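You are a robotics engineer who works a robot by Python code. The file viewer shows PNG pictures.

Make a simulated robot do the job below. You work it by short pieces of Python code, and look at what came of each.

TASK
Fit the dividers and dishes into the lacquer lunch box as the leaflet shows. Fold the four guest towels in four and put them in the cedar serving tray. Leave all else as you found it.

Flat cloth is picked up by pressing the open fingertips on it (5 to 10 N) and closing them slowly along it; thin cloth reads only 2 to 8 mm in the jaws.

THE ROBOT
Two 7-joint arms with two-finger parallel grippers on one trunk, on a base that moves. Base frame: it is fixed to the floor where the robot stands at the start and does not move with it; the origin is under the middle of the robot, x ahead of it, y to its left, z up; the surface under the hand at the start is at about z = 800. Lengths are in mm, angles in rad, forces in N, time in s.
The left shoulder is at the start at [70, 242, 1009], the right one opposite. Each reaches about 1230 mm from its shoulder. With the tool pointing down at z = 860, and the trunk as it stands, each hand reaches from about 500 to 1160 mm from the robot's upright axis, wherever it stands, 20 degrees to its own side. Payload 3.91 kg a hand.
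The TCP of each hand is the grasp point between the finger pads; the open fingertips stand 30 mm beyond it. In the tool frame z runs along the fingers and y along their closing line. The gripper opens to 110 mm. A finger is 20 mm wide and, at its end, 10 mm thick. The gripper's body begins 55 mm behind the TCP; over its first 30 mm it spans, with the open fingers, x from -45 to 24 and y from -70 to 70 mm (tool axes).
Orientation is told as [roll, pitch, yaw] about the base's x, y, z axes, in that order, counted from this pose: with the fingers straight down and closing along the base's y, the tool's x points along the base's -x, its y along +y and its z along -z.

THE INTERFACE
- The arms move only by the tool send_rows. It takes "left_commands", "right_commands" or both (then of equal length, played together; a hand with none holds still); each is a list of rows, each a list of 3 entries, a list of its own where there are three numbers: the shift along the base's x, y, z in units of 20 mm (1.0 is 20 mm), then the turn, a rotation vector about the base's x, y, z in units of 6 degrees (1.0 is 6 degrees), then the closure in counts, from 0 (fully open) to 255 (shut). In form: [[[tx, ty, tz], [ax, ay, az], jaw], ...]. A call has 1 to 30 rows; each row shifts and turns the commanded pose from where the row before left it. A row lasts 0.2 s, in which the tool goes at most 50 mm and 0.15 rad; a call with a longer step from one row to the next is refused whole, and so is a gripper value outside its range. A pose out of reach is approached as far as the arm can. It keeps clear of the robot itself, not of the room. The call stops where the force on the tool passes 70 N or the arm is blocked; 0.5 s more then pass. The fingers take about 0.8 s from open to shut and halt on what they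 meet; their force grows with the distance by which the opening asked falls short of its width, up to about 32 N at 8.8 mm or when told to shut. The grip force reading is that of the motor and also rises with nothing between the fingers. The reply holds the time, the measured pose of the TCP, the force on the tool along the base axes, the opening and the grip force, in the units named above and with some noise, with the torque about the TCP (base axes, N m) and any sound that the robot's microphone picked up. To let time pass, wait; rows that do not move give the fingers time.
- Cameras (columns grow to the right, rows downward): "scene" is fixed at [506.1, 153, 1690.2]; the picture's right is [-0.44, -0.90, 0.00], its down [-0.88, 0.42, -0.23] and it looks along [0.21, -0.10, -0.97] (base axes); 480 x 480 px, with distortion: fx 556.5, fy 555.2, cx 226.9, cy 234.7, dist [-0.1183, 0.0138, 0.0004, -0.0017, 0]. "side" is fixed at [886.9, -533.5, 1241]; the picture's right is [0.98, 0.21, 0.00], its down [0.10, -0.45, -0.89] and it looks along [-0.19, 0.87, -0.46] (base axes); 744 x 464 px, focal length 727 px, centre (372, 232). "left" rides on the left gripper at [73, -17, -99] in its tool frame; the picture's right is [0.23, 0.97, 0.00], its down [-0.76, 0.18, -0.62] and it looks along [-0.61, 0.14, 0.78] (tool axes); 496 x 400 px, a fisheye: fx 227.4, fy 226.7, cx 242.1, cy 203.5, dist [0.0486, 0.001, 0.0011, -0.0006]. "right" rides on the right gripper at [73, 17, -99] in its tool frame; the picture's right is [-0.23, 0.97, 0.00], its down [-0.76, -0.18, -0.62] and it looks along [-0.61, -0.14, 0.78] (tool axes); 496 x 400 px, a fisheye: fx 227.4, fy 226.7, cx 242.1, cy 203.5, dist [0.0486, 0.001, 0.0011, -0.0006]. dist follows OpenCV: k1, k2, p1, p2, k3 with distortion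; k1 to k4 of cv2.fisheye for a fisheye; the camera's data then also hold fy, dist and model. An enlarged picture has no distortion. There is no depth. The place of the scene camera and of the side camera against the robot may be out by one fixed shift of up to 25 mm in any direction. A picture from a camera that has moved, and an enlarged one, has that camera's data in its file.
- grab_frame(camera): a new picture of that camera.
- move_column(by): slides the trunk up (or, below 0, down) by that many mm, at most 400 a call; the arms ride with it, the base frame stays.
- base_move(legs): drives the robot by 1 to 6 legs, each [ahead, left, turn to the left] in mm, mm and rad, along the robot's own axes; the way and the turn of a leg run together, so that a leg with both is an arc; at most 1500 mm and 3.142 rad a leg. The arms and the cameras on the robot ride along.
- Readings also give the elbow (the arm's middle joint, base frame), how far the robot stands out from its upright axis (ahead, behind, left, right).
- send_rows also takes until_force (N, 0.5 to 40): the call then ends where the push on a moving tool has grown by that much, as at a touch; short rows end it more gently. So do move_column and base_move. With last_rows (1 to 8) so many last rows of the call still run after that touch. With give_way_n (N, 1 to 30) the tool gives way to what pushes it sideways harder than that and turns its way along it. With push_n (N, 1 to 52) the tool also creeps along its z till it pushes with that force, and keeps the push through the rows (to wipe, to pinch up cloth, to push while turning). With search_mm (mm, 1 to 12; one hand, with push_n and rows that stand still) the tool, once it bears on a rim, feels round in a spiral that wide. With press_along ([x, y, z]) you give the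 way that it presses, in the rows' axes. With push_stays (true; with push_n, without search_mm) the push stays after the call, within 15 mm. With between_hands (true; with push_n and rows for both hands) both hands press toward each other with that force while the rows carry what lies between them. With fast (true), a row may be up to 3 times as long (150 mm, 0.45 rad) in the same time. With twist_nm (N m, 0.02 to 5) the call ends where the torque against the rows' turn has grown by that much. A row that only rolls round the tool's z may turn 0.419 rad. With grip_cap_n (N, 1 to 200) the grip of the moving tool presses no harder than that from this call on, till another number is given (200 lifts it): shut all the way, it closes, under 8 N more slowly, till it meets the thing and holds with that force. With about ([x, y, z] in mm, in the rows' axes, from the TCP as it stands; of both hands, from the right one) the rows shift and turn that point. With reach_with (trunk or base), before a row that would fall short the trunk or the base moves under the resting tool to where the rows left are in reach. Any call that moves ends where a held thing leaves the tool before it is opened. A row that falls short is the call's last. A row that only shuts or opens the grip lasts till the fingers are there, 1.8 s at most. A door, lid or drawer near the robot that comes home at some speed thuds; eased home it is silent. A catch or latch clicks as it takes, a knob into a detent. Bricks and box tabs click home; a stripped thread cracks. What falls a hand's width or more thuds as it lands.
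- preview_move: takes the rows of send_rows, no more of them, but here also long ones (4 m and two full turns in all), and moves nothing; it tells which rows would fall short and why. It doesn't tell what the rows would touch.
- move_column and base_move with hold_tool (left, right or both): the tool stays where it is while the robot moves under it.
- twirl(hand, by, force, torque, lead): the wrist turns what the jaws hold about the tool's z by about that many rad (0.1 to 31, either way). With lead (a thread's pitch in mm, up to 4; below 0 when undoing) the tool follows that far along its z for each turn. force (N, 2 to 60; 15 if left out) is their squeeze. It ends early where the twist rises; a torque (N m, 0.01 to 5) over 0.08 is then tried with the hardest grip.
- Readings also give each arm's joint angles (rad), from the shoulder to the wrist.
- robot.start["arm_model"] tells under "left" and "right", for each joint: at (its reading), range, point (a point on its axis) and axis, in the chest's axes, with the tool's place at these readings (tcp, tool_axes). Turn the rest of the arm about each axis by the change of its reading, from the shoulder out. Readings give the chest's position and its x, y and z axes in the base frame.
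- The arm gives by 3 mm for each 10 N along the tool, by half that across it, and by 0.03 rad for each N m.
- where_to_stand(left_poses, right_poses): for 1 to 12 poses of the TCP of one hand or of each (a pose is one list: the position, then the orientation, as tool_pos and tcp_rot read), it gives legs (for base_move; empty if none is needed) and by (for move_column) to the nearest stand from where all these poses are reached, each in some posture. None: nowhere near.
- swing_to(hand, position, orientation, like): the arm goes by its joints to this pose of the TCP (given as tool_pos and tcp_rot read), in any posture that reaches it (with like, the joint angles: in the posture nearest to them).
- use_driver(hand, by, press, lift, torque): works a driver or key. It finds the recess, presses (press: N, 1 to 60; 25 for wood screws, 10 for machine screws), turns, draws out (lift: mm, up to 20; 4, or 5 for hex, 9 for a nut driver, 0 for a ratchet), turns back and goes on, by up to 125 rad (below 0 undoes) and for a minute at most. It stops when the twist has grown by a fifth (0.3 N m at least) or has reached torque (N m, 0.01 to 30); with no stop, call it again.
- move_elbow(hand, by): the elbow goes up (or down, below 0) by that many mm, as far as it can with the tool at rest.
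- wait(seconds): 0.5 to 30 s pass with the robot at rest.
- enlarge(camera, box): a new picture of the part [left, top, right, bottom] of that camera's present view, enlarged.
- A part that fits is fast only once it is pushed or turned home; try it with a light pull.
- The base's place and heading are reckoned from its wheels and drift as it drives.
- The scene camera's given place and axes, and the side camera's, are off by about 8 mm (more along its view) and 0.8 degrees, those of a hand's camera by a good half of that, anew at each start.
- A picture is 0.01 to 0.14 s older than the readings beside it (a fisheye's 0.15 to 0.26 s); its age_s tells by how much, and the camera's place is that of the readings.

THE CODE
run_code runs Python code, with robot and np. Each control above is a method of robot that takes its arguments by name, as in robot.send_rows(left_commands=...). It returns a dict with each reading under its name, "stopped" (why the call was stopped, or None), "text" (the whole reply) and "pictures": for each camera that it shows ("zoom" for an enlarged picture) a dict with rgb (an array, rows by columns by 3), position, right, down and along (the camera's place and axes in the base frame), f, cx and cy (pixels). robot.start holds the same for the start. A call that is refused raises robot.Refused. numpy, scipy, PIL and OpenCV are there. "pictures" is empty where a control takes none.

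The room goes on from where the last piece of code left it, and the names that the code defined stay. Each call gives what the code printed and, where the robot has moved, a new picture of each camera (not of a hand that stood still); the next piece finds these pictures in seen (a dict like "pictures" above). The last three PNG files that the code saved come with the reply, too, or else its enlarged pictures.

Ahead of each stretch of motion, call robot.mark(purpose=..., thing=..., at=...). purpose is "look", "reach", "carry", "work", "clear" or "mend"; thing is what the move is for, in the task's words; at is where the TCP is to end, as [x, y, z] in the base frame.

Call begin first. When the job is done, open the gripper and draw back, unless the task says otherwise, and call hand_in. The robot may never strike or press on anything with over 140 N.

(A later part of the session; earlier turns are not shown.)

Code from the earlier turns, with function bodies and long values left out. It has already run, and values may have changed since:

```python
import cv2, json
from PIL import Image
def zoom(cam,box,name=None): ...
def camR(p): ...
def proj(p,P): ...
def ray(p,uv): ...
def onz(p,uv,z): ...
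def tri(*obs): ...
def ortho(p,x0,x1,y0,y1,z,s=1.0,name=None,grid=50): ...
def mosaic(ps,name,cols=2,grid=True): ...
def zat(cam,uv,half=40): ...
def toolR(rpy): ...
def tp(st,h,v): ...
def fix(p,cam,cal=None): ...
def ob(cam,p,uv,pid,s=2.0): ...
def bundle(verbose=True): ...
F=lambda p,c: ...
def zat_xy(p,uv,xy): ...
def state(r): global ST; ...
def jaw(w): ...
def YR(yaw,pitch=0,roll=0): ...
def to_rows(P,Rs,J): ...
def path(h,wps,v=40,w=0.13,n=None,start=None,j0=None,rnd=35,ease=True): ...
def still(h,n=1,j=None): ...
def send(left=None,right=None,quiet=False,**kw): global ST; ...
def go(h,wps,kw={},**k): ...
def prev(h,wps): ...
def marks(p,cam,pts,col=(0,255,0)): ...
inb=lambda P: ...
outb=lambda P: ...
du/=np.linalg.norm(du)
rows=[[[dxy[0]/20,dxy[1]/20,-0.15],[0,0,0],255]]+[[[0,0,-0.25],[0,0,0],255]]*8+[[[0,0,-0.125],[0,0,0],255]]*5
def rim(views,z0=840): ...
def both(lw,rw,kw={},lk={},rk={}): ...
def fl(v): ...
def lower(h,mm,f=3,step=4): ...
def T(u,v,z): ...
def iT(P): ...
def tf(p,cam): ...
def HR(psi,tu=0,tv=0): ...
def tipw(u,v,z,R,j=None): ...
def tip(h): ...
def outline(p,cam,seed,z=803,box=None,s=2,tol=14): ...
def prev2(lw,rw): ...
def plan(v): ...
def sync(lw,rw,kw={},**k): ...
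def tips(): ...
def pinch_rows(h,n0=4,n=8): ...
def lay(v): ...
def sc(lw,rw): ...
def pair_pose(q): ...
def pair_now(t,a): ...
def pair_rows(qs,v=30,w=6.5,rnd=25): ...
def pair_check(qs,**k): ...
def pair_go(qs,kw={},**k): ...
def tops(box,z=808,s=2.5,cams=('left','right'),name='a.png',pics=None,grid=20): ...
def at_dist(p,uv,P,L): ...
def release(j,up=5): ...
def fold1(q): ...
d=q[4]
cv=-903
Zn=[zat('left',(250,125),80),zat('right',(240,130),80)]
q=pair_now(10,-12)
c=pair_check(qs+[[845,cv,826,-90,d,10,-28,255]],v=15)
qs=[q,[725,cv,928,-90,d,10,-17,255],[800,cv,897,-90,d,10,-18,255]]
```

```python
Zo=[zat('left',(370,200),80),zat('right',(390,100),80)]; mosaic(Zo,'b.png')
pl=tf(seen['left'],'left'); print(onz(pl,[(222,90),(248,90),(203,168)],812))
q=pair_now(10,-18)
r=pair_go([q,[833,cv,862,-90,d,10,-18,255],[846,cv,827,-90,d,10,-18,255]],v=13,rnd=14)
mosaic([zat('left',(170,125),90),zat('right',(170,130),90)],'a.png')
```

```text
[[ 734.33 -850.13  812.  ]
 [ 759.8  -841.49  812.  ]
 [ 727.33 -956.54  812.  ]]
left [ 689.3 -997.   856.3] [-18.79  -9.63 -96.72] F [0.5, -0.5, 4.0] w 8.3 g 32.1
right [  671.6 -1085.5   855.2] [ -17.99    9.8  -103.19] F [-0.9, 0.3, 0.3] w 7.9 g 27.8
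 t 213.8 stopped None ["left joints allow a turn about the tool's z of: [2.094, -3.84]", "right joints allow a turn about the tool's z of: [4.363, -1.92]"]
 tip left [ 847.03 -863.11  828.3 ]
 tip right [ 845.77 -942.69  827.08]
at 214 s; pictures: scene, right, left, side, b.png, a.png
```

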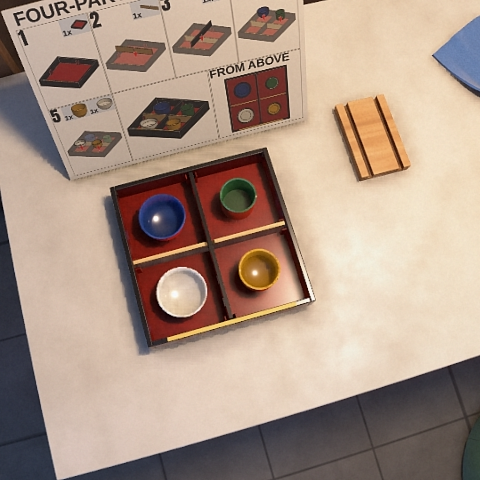

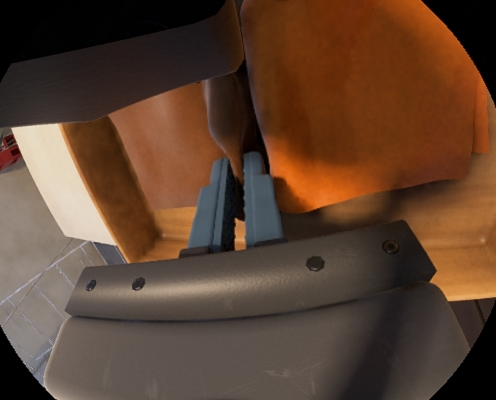

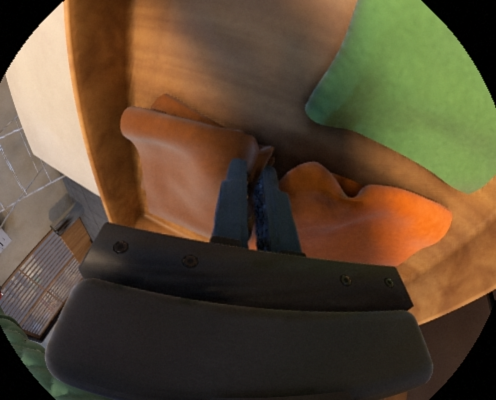

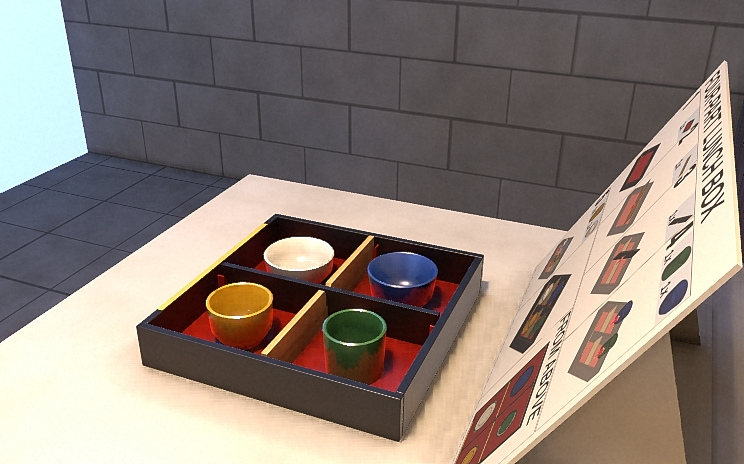

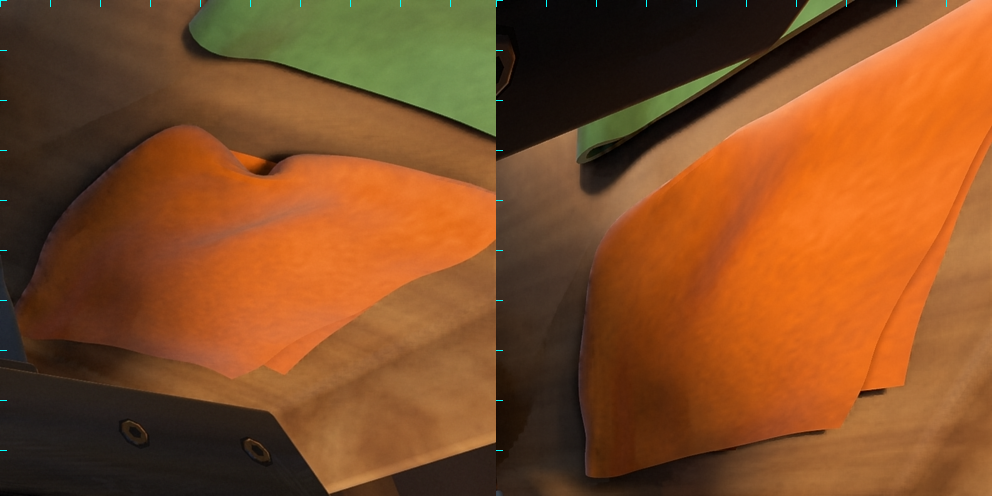

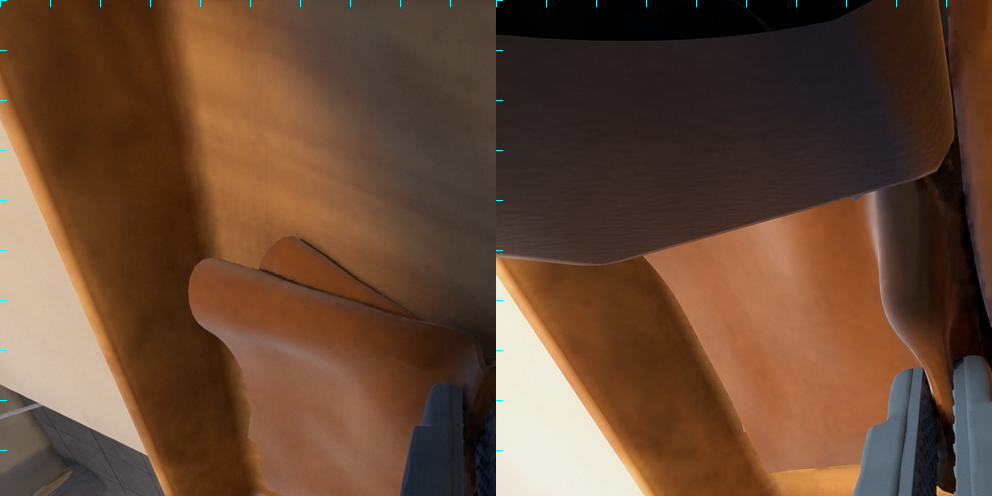

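```python
robot.mark(purpose='clear',thing='brown guest towel',at=fl(pair_pose([855,cv,915,-90,d,10,0])['left'][0]))
release(jaw(32),up=7)
q=pair_now(10,-18)
qs=[q,[q[0]+14,q[1],872,-90,d,10,-15,jaw(32)],[850,cv+10,925,-90,d+10,9,0,jaw(32)]]
c=pair_check(qs,v=22); print(c); assert 'every row' in c[1]
r=pair_go(qs,v=22)
tops((700,1060,-1030,-630),z=818,s=2.2)
Zp=[zat('left',(240,160),100),zat('right',(240,110),110)]
mosaic(Zp,'b.png')
```

```text
(6, 'every row is in reach')
left [ 685.2 -981.5  955.6] [   0.     -8.82 -100.38] F [0.1, 0.3, 0.0] w 32.0 g 0.1
right [  666.9 -1079.7   955.4] [   0.11    9.17 -100.21] F [-0.7, 0.4, -0.3] w 32.0 g 0.1
 t 216.7 stopped None ["left joints allow a turn about the tool's z of: [2.269, -3.665]", "right joints allow a turn about the tool's z of: [4.189, -1.92]"]
 tip left [ 849.57 -847.85  925.96]
 tip right [ 849.17 -938.36  925.78]
at 217 s; pictures: scene, right, left, side, a.png, b.png
```

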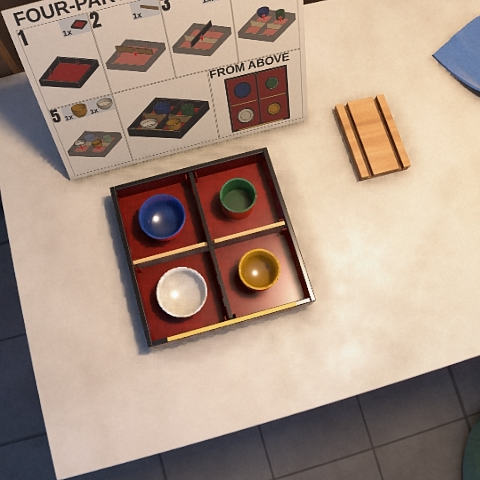

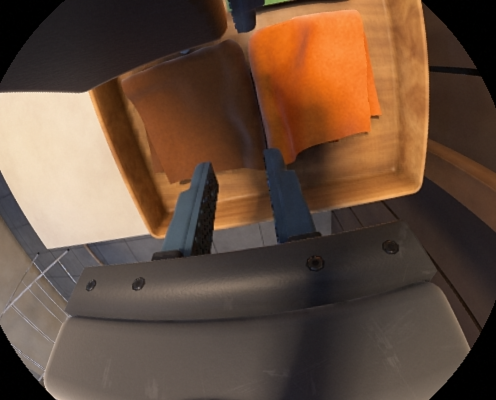

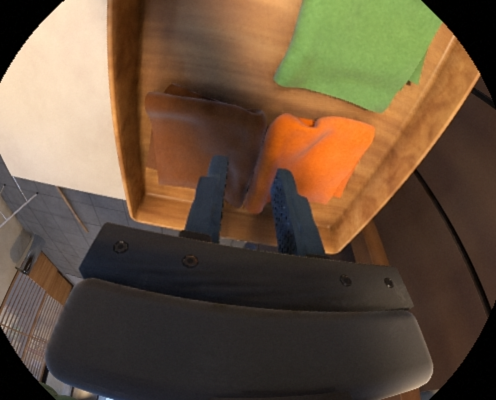

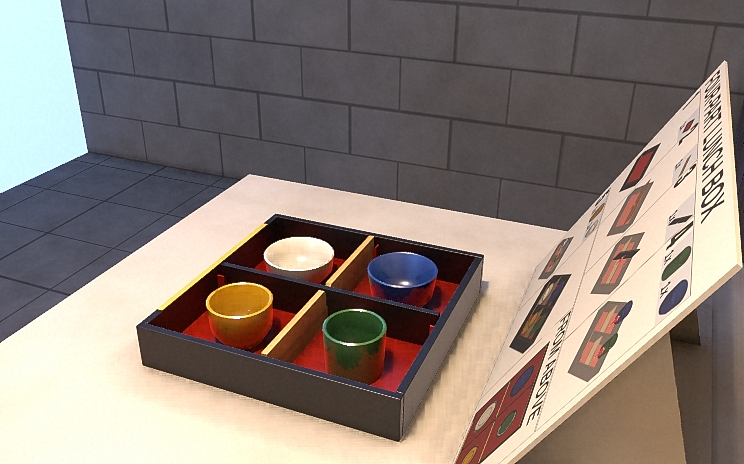

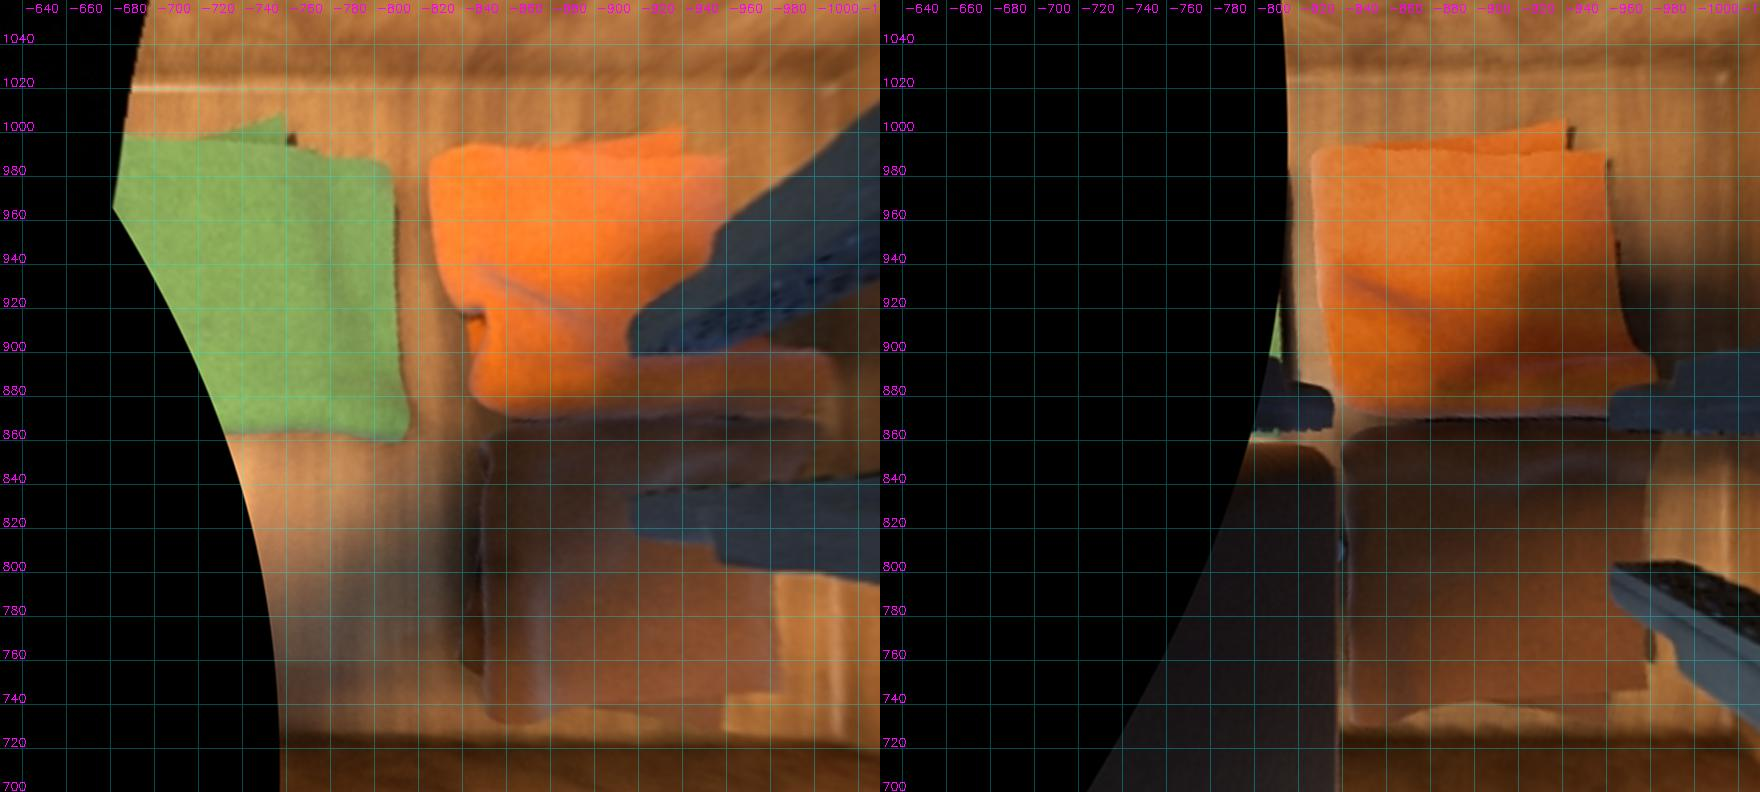

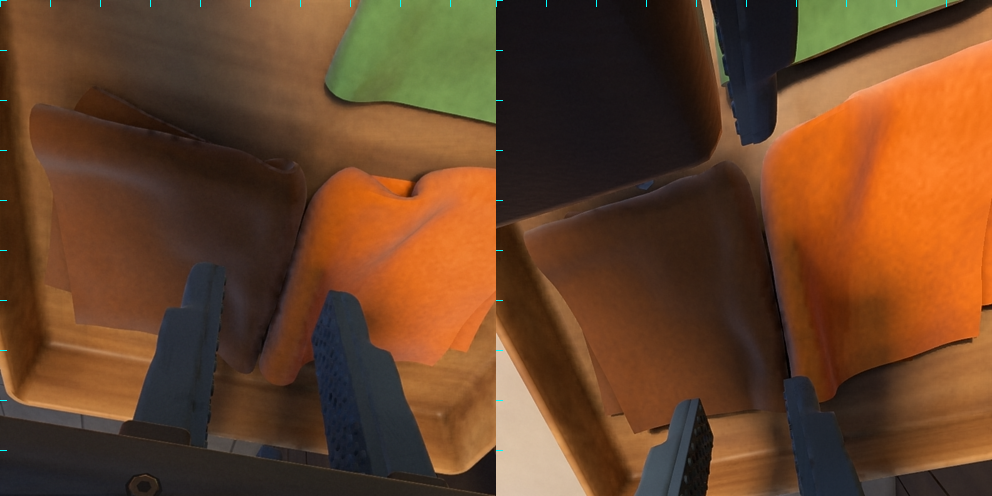

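```python
print('before',tri((tf(Zo[0],'left'),(22,338)),(tf(Zo[1],'right'),(96,476))))
Zq=[zat('left',(250,200),30),zat('right',(280,150),30)]
mosaic(Zq,'a.png')
print('now',tri((tf(Zp[0],'left'),(292,380)),(tf(Zp[1],'right'),(338,390))))
print('orange corner',tri((tf(Zp[0],'left'),(432,365)),(tf(Zp[1],'right'),(484,338))))
print('brown corner',tri((tf(Zp[0],'left'),(76,323)),(tf(Zp[1],'right'),(138,433))))
print('brown tube end',tri((tf(Zp[0],'left'),(33,108)),(tf(Zp[1],'right'),(29,240))))
```

```text
before (array([ 868.52, -962.61,  851.88]), [1.5, 1.5])
now (array([ 892.5 , -965.38,  850.71]), [2.2, 2.2])
orange corner (array([ 993.83, -963.41,  813.56]), [1.5, 1.5])
brown corner (array([ 751.43, -975.53,  828.49]), [1.0, 1.0])
brown tube end (array([ 737.61, -849.35,  827.87]), [0.6, 0.6])
at 217 s; pictures: a.png
```

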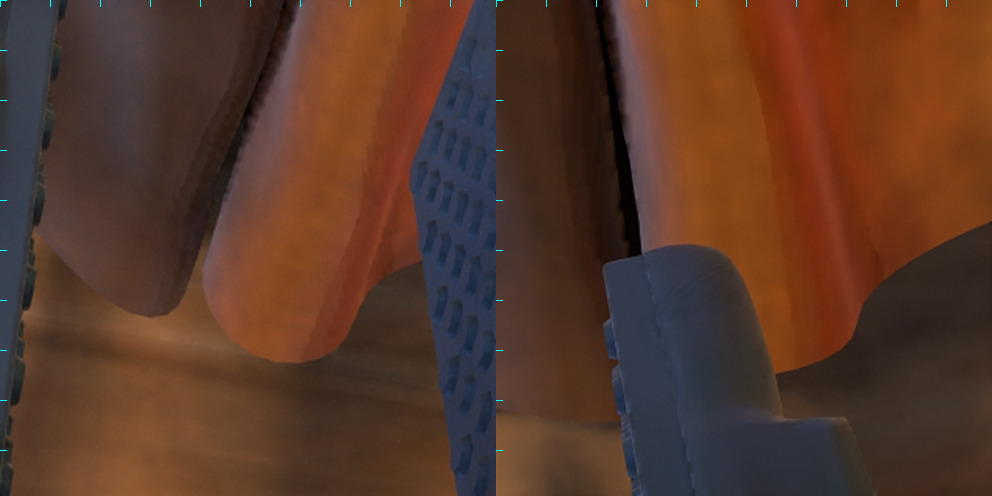

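```python
q=pair_now(9,0); J=jaw(32)
qs=[q,[940,-902,885,-90,84,10,0,J],[940,-902,828,-90,84,10,0,J]]
c=pair_check(qs+[[955,-902,820,-90,84,10,0,J],[930,-902,865,-90,84,10,0,J],[905,-902,826,-90,84,10,0,J]],v=22); print(c); assert 'every row' in c[1]
robot.mark(purpose='mend',thing='orange guest towel',at=fl(pair_pose([955,-902,820,-90,84,10,0])['left'][0]))
r=pair_go(qs,v=22)
du=T(3.75,0,0)/20
rows=still('left',3)+[[fl(du),[0,0,0],int(J)]]*4
r=send(left=rows,right=rows,push_n=2.5); tips()
mosaic([zat('left',(240,160),100),zat('right',(240,110),110)],'b.png')
```

```text
(14, 'left hand would fall short: row 5, 6, 9 (row 5: joint 2 at its end (1 is at the shoulder); short by 3.0 mm and 0.0 rad; another posture of the arm reaches the last pose; with reach_with the robot looks for a place from which the rows are in reach)')
Traceback (most recent call last):
  File "code78", line 4, in <module>
    c=pair_check(qs+[[955,-902,820,-90,84,10,0,J],[930,-902,865,-90,84,10,0,J],[905,-902,826,-90,84,10,0,J]],v=22); print(c); assert 'every row' in c[1]
                                                                                                                                     ^^^^^^^^^^^^^^^^^^^
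AssertionError
at 217 s; pictures: scene, side
```

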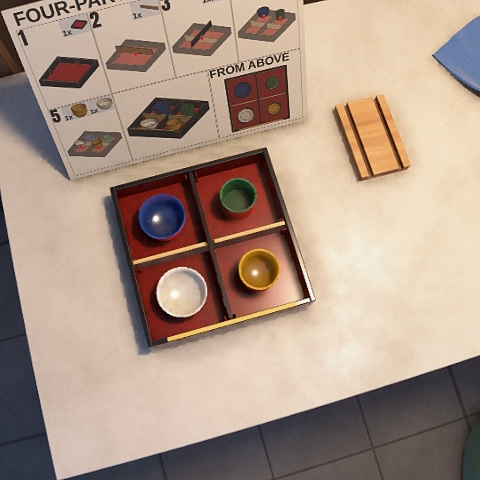

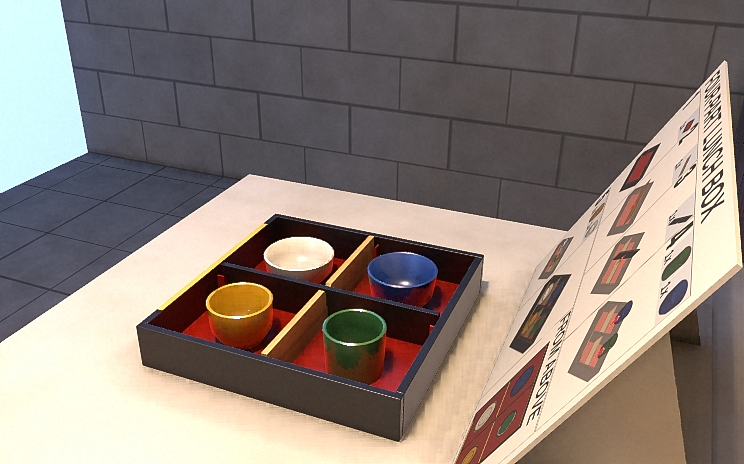

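```python
a=12
qs=[q,[945,-902,885,-90,84,10,a,J],[945,-902,833,-90,84,10,a,J]]
c=pair_check(qs+[[960,-902,822,-90,84,10,a,J],[930,-902,870,-90,84,10,a,J],[905,-902,828,-90,84,10,a,J]],v=22); print(c); assert 'every row' in c[1]
robot.mark(purpose='mend',thing='orange guest towel',at=fl(pair_pose([960,-902,824,-90,84,10,a])['left'][0]))
r=pair_go(qs,v=22)
du=T(3.5,0,0)/20
rows=still('left',4)+[[fl(du),[0,0,0],int(J)]]*4
r=send(left=rows,right=rows,push_n=2.5); tips()
mosaic([zat('left',(220,140),100),zat('right',(220,110),110)],'b.png')
```

```text
(14, 'every row is in reach')
left [  771.7 -1009.1   861.7] [  12.2    -9.91 -102.62] F [0.1, 0.2, 0.2] w 32.0 g 0.0
right [  754.7 -1101.6   861.2] [ 11.8    9.68 -97.98] F [-0.6, 0.3, 0.0] w 32.0 g 0.1
 t 218.8 stopped None ["left joints allow a turn about the tool's z of: [2.094, -3.84]", "right joints allow a turn about the tool's z of: [4.363, -1.745]"]
 tip left [ 945.74 -860.25  832.82]
 tip right [ 945.35 -943.81  832.25]
left [  786. -1012.   857.] [  12.09   -9.91 -102.62] F [-0.3, 0.4, 1.1] w 32.0 g 0.0
right [  769.6 -1102.9   854.7] [ 11.8    9.68 -97.98] F [-0.5, 0.2, 0.9] w 32.0 g 0.1
 t 221.1 stopped None ["left joints allow a turn about the tool's z of: [2.094, -3.84]", "right joints allow a turn about the tool's z of: [4.363, -1.745]"]
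 tip left [ 960.27 -860.54  828.1 ]
 tip right [ 960.24 -942.43  825.75]
at 221 s; pictures: scene, right, left, side, b.png
```

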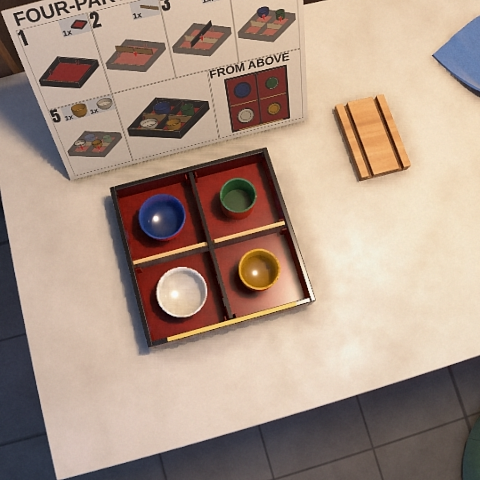

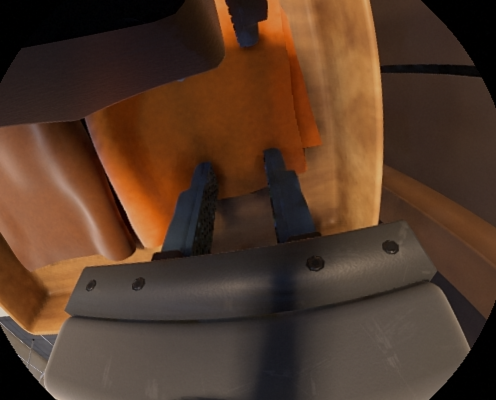

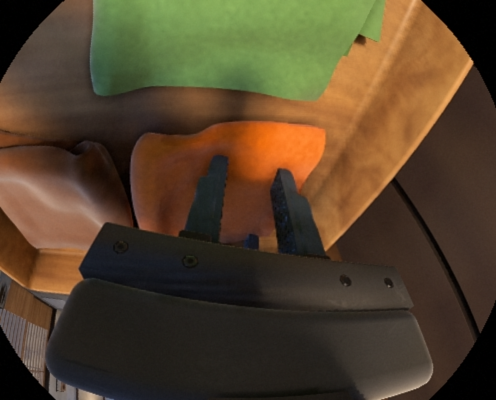

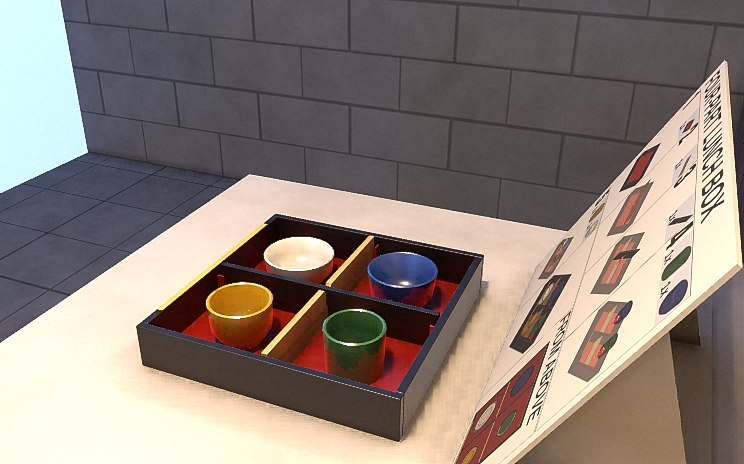

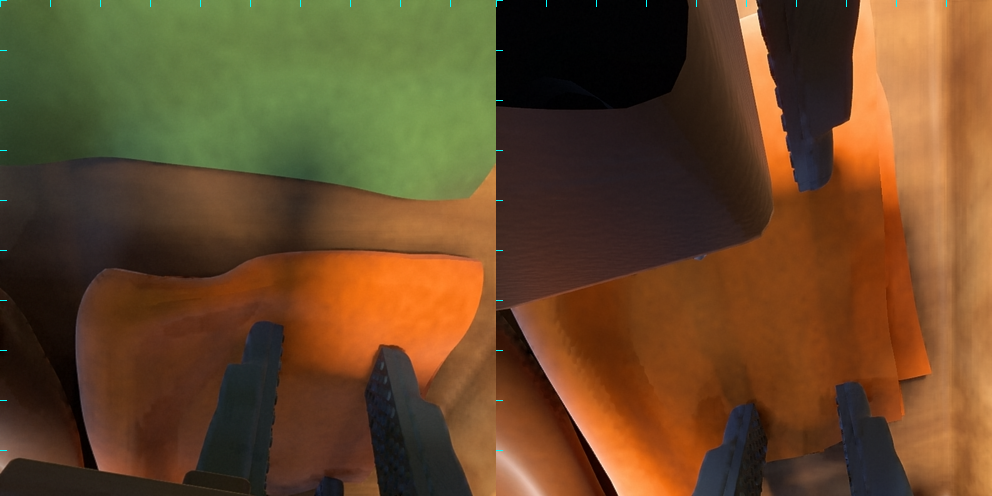

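```python
q=pair_now(10,a)
r=pair_go([q,[q[0]-5,q[1],850,-90,84,10,a,J],[925,-902,895,-90,84,10,a,J]],v=22)
tops((700,1060,-1030,-730),z=818,s=2.5)
Zp=[zat('left',(205,170),70),zat('right',(215,130),80)]
mosaic(Zp,'b.png')
```

```text
left [  751.5 -1005.8   924. ] [  12.2    -9.91 -102.5 ] F [0.0, 0.2, 0.2] w 32.0 g 0.1
right [  734.4 -1098.    923.5] [ 12.32   9.57 -98.38] F [-0.5, 0.6, -0.3] w 32.0 g 0.1
 t 222.5 stopped None ["left joints allow a turn about the tool's z of: [2.269, -3.665]", "right joints allow a turn about the tool's z of: [4.363, -1.745]"]
 tip left [ 925.29 -860.6   895.12]
 tip right [ 925.03 -944.    894.6 ]
at 222 s; pictures: scene, right, left, side, a.png, b.png
```

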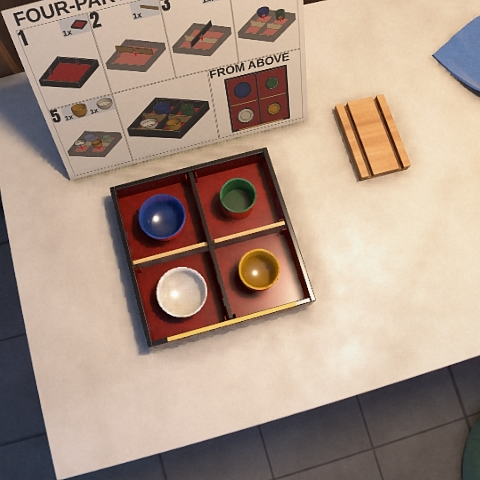

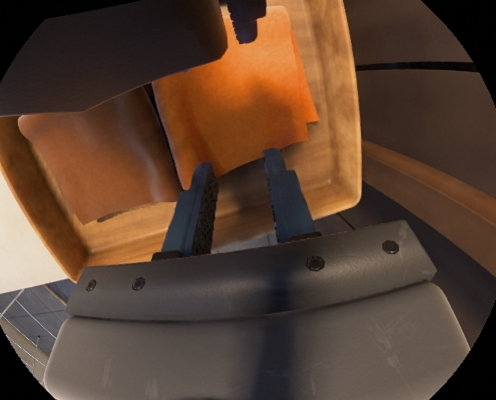

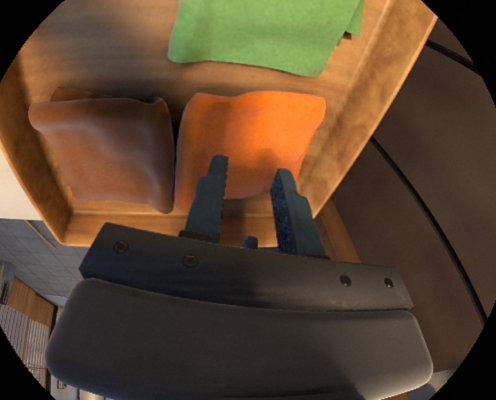

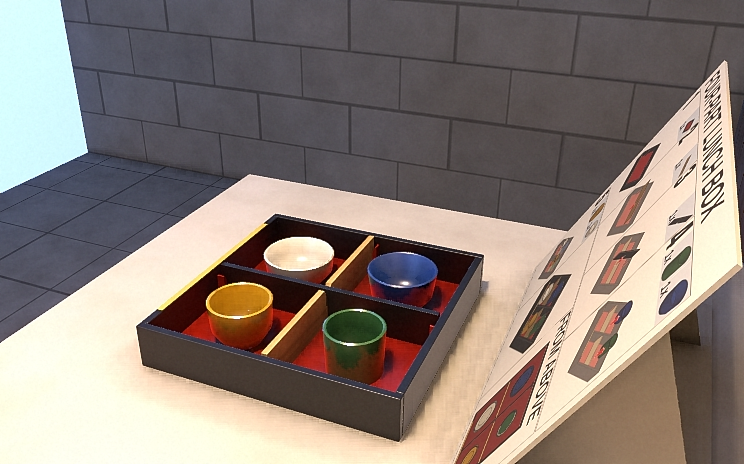

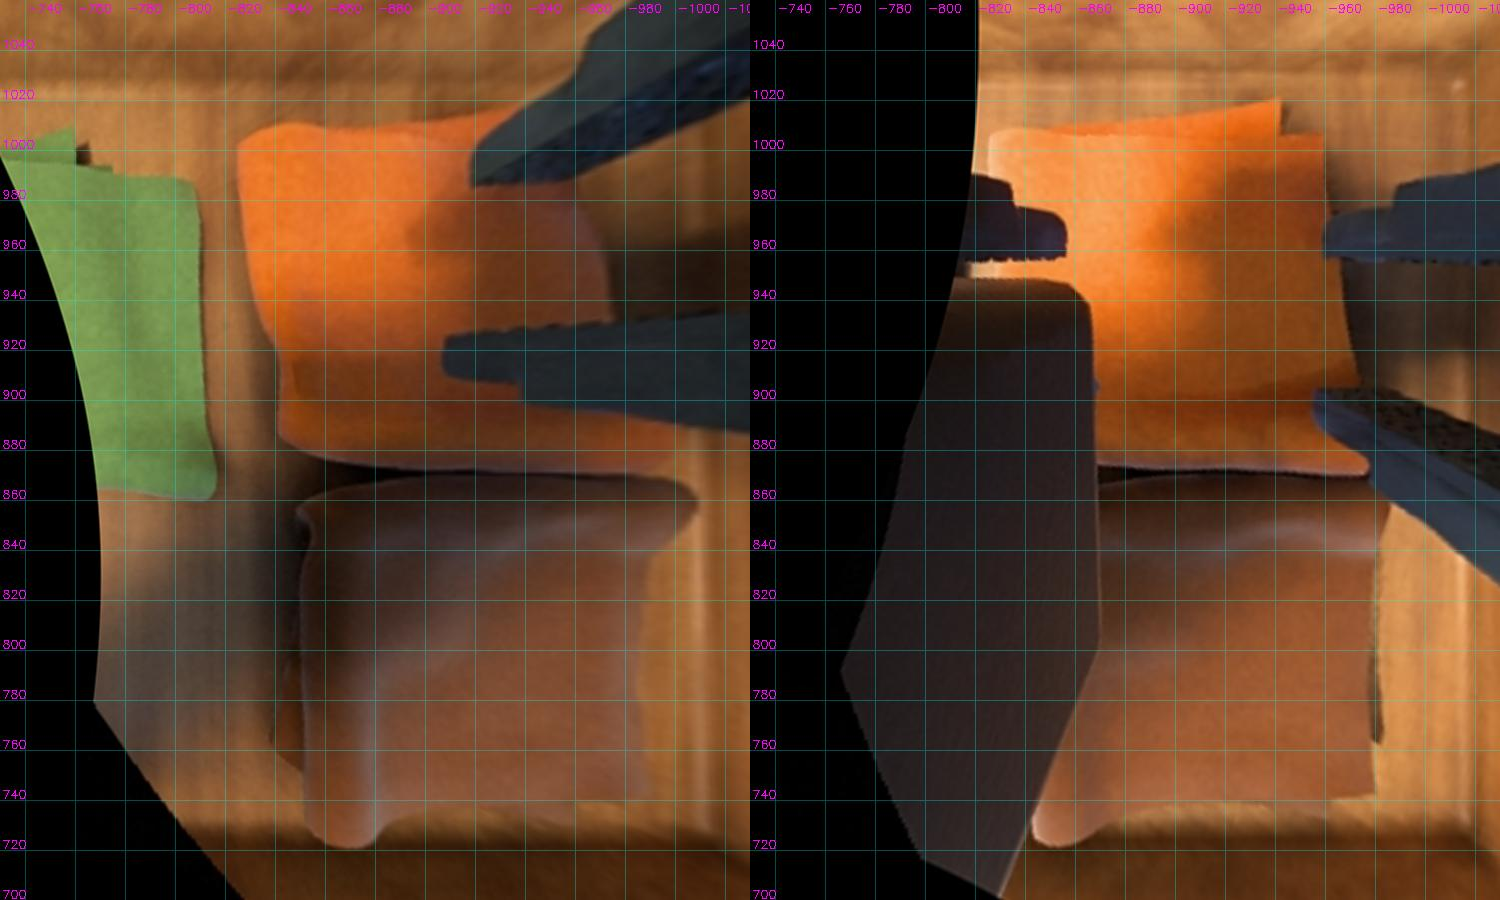

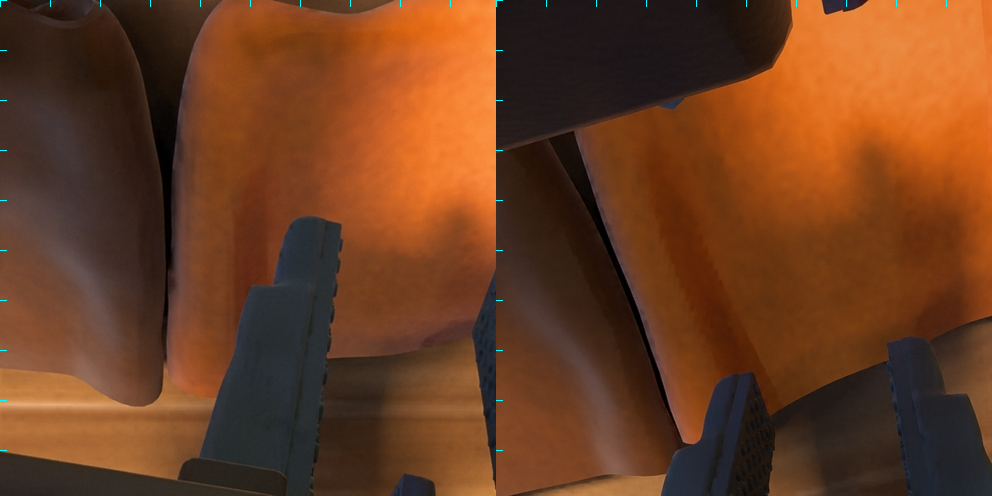

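```python
lw=[tipw(900,-800,945,HR(-85,8,-8),jaw(50)),tipw(880,-290,960,HR(-55),jaw(100))]
rw=[tipw(900,-900,945,HR(-85,8,8),jaw(50)),tipw(880,-500,960,HR(-10),jaw(100))]
print(sc(lw,rw))
robot.mark(purpose='reach',thing='blue guest towel',at=fl(T(915,-290,834)))
r=sync(lw,rw,v=42,rnd=35); tips()
tops((760,1020,-540,-240),z=815,s=3)
Zr=[zat(h,proj(tf(seen[h],h),[(880,-390,815)])[0],95) for h in('left','right')] if False else None
for h,n in(('left','b.png'),('right','c.png')):
    p=robot.grab_frame(camera=h)['pictures'][h]; z=zat(h,proj(tf(p,h),[(880,-390,815)])[0],90); Image.fromarray(cv2.resize(z['rgb'],None,fx=2,fy=2,interpolation=cv2.INTER_CUBIC)).save(n); globals()['ZB'+h]=z
```

```text
every row is in reach
left [ 813.6 -442.3  990. ] [  0.11   0.11 -65.32] F [0.1, 0.0, 0.0] w 100.4 g 0.1
right [ 777.2 -649.4  990.2] [  0.     0.29 -20.4 ] F [-0.3, 0.9, -0.2] w 101.2 g 0.1
 t 227.0 stopped None ["left joints allow a turn about the tool's z of: [2.618, -3.491]", "right joints allow a turn about the tool's z of: [5.411, -0.873]"]
 tip left [ 879.56 -289.7   960.  ]
 tip right [ 880.59 -500.03  960.2 ]
at 227 s; pictures: scene, right, left, side, a.png, b.png, c.png
```

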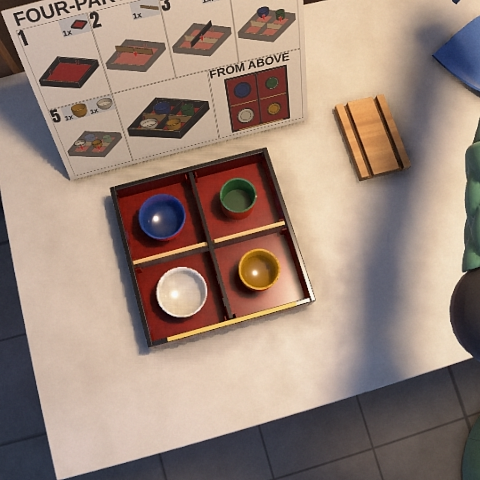

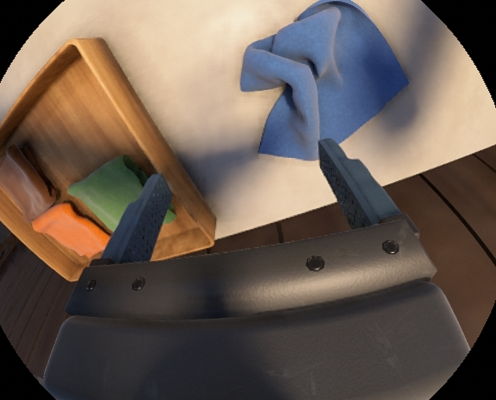

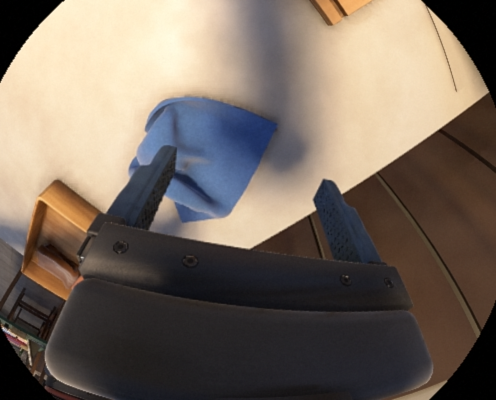

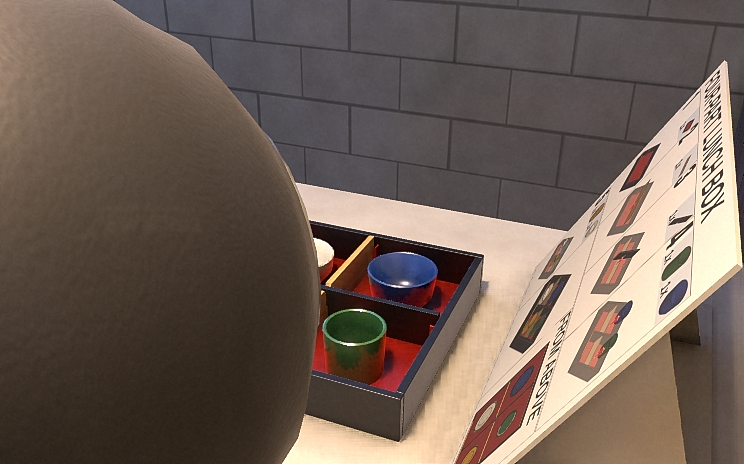

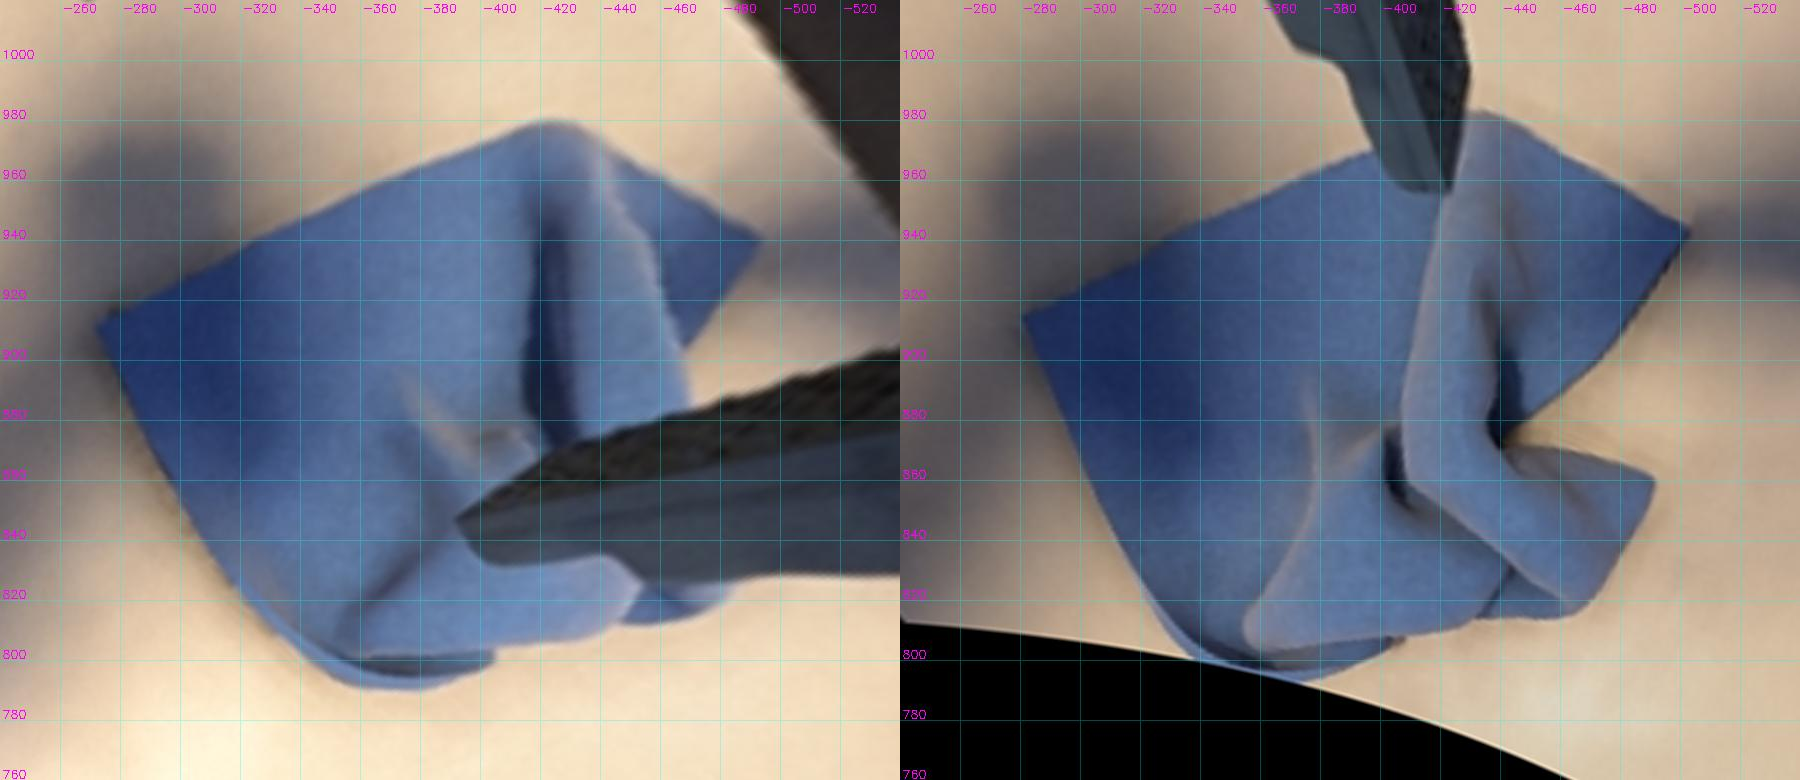

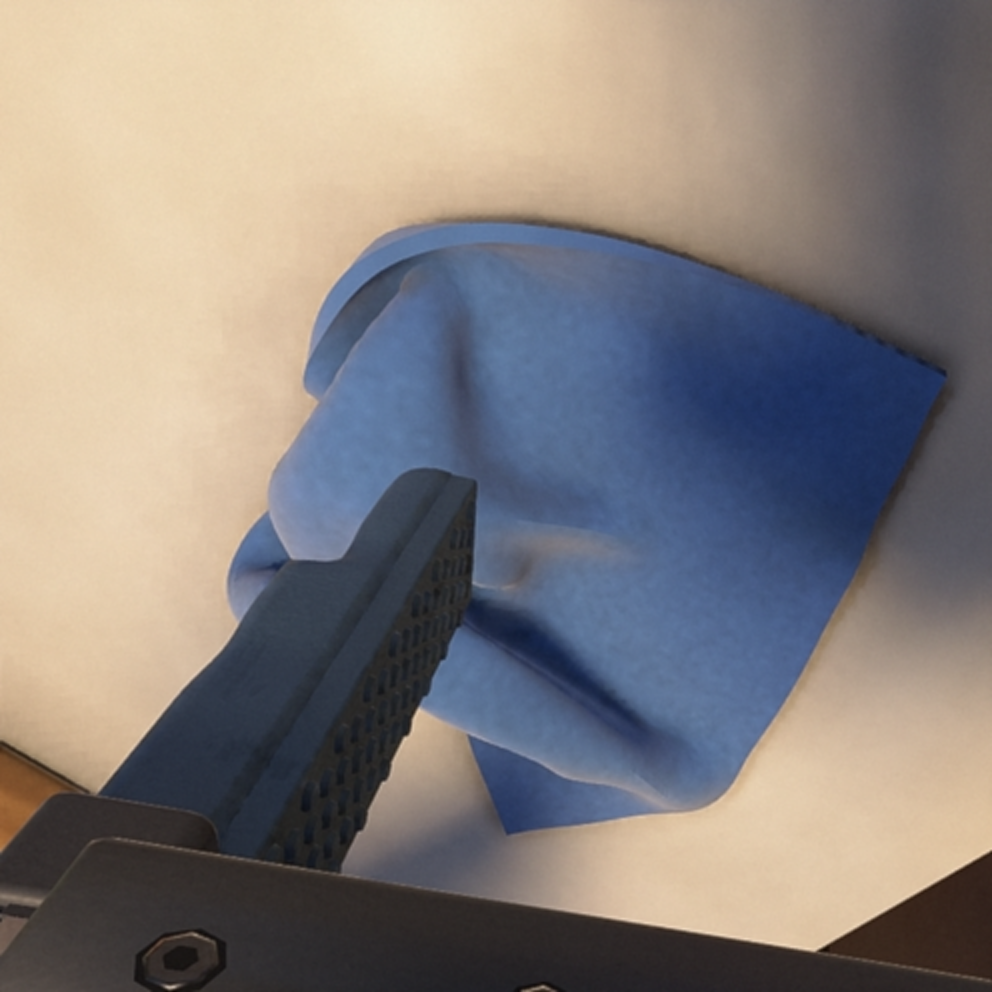

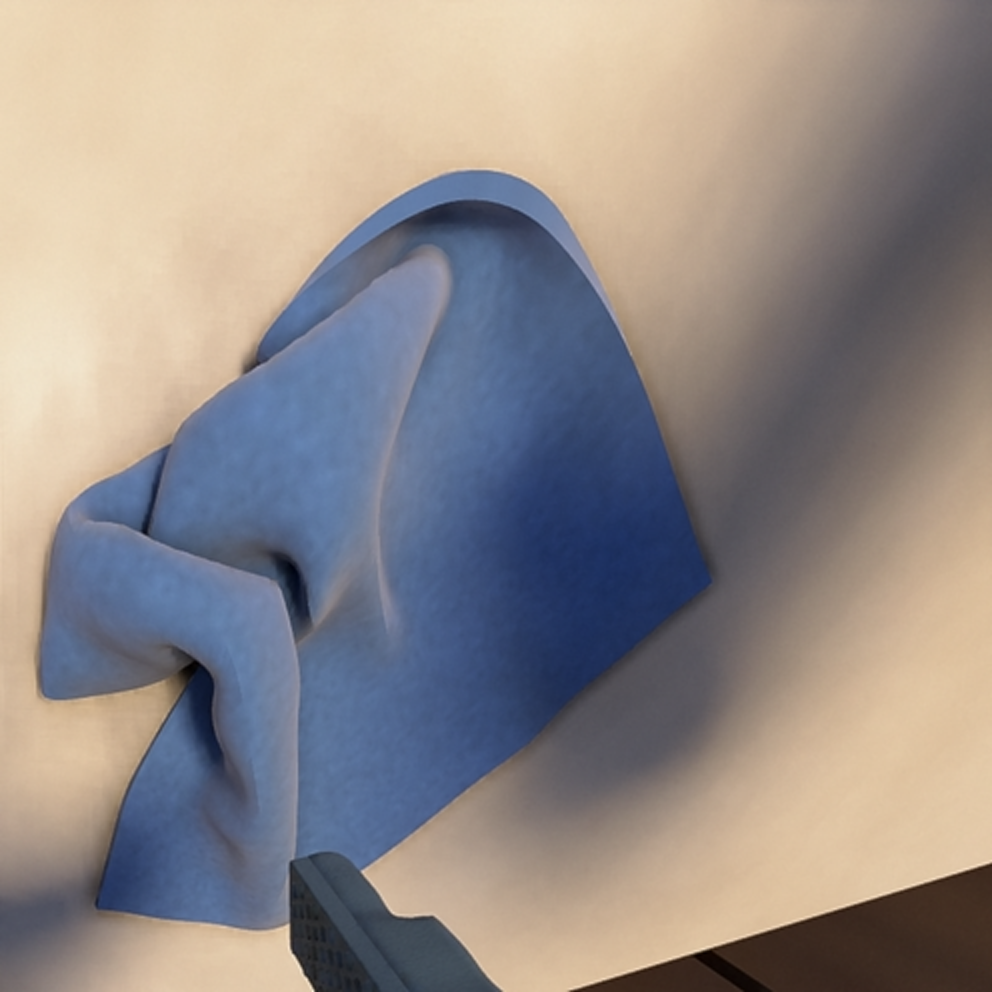

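```python
pl,pr=tf(ZBleft,'left'),tf(ZBright,'right')
A,e1=tri((pl,(472.5,187.5)),(pr,(355,290))); Bc,e2=tri((pl,(254,417)),(pr,(48.5,454))); print(A,e1,Bc,e2)
print('A flat',onz(pl,(472.5,187.5),804),onz(pr,(355,290),804),'B flat',onz(pl,(254,417),804),onz(pr,(48.5,454),804))
print('edges A',onz(pl,[(430,280),(380,150)],804),'edges B',onz(pr,[(110,463),(70,390),(90,345)],804))
```

```text
[ 917.15 -273.42  805.27] [0.9, 0.9] [ 947.97 -503.29  806.08] [1.0, 1.0]
A flat [ 916.66 -273.5   804.  ] [ 918.55 -272.36  804.  ] B flat [ 947.78 -504.75  804.  ] [ 950.1  -503.63  804.  ]
edges A [[ 945.7  -327.47  804.  ]
 [ 867.85 -298.71  804.  ]] edges B [[ 980.29 -455.43  804.  ]
 [ 905.2  -468.78  804.  ]
 [ 880.64 -445.34  804.  ]]
at 227 s; pictures: none, as the robot has not moved
```

```python
J=jaw(38)
lw=[tipw(901,-305.5,850,HR(-62),J),tipw(901,-305.5,808,HR(-62))]
rw=[tipw(935,-470.5,870,HR(-122),J),tipw(935,-470.5,808,HR(-122))]
c=sc(lw+[tipw(840,-290,900,HR(-80)),tipw(560,-270,1045,HR(-90))],rw+[tipw(850,-485,900,HR(-100)),tipw(560,-486,1045,HR(-90))]); print(c); assert 'every' in c
r=sync(lw,rw,v=25,rnd=25); tips()
mosaic([zat('left',(250,170),80),zat('right',(240,170),80)],'b.png')
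```

```text
every row is in reach
left [ 832.  -461.5  838. ] [  0.     0.   -72.02] F [0.1, -0.1, 0.2] w 37.4 g 0.0
right [ 834.7 -630.2  837.5] [   0.     -0.17 -132.18] F [0.0, 0.4, 0.2] w 37.8 g 0.1
 t 231.3 stopped None ["left joints allow a turn about the tool's z of: [2.443, -3.491]", "right joints allow a turn about the tool's z of: [3.316, -2.618]"]
 tip left [ 901.08 -305.38  808.  ]
 tip right [ 933.84 -470.96  807.5 ]
at 231 s; pictures: scene, right, left, side, b.png
```

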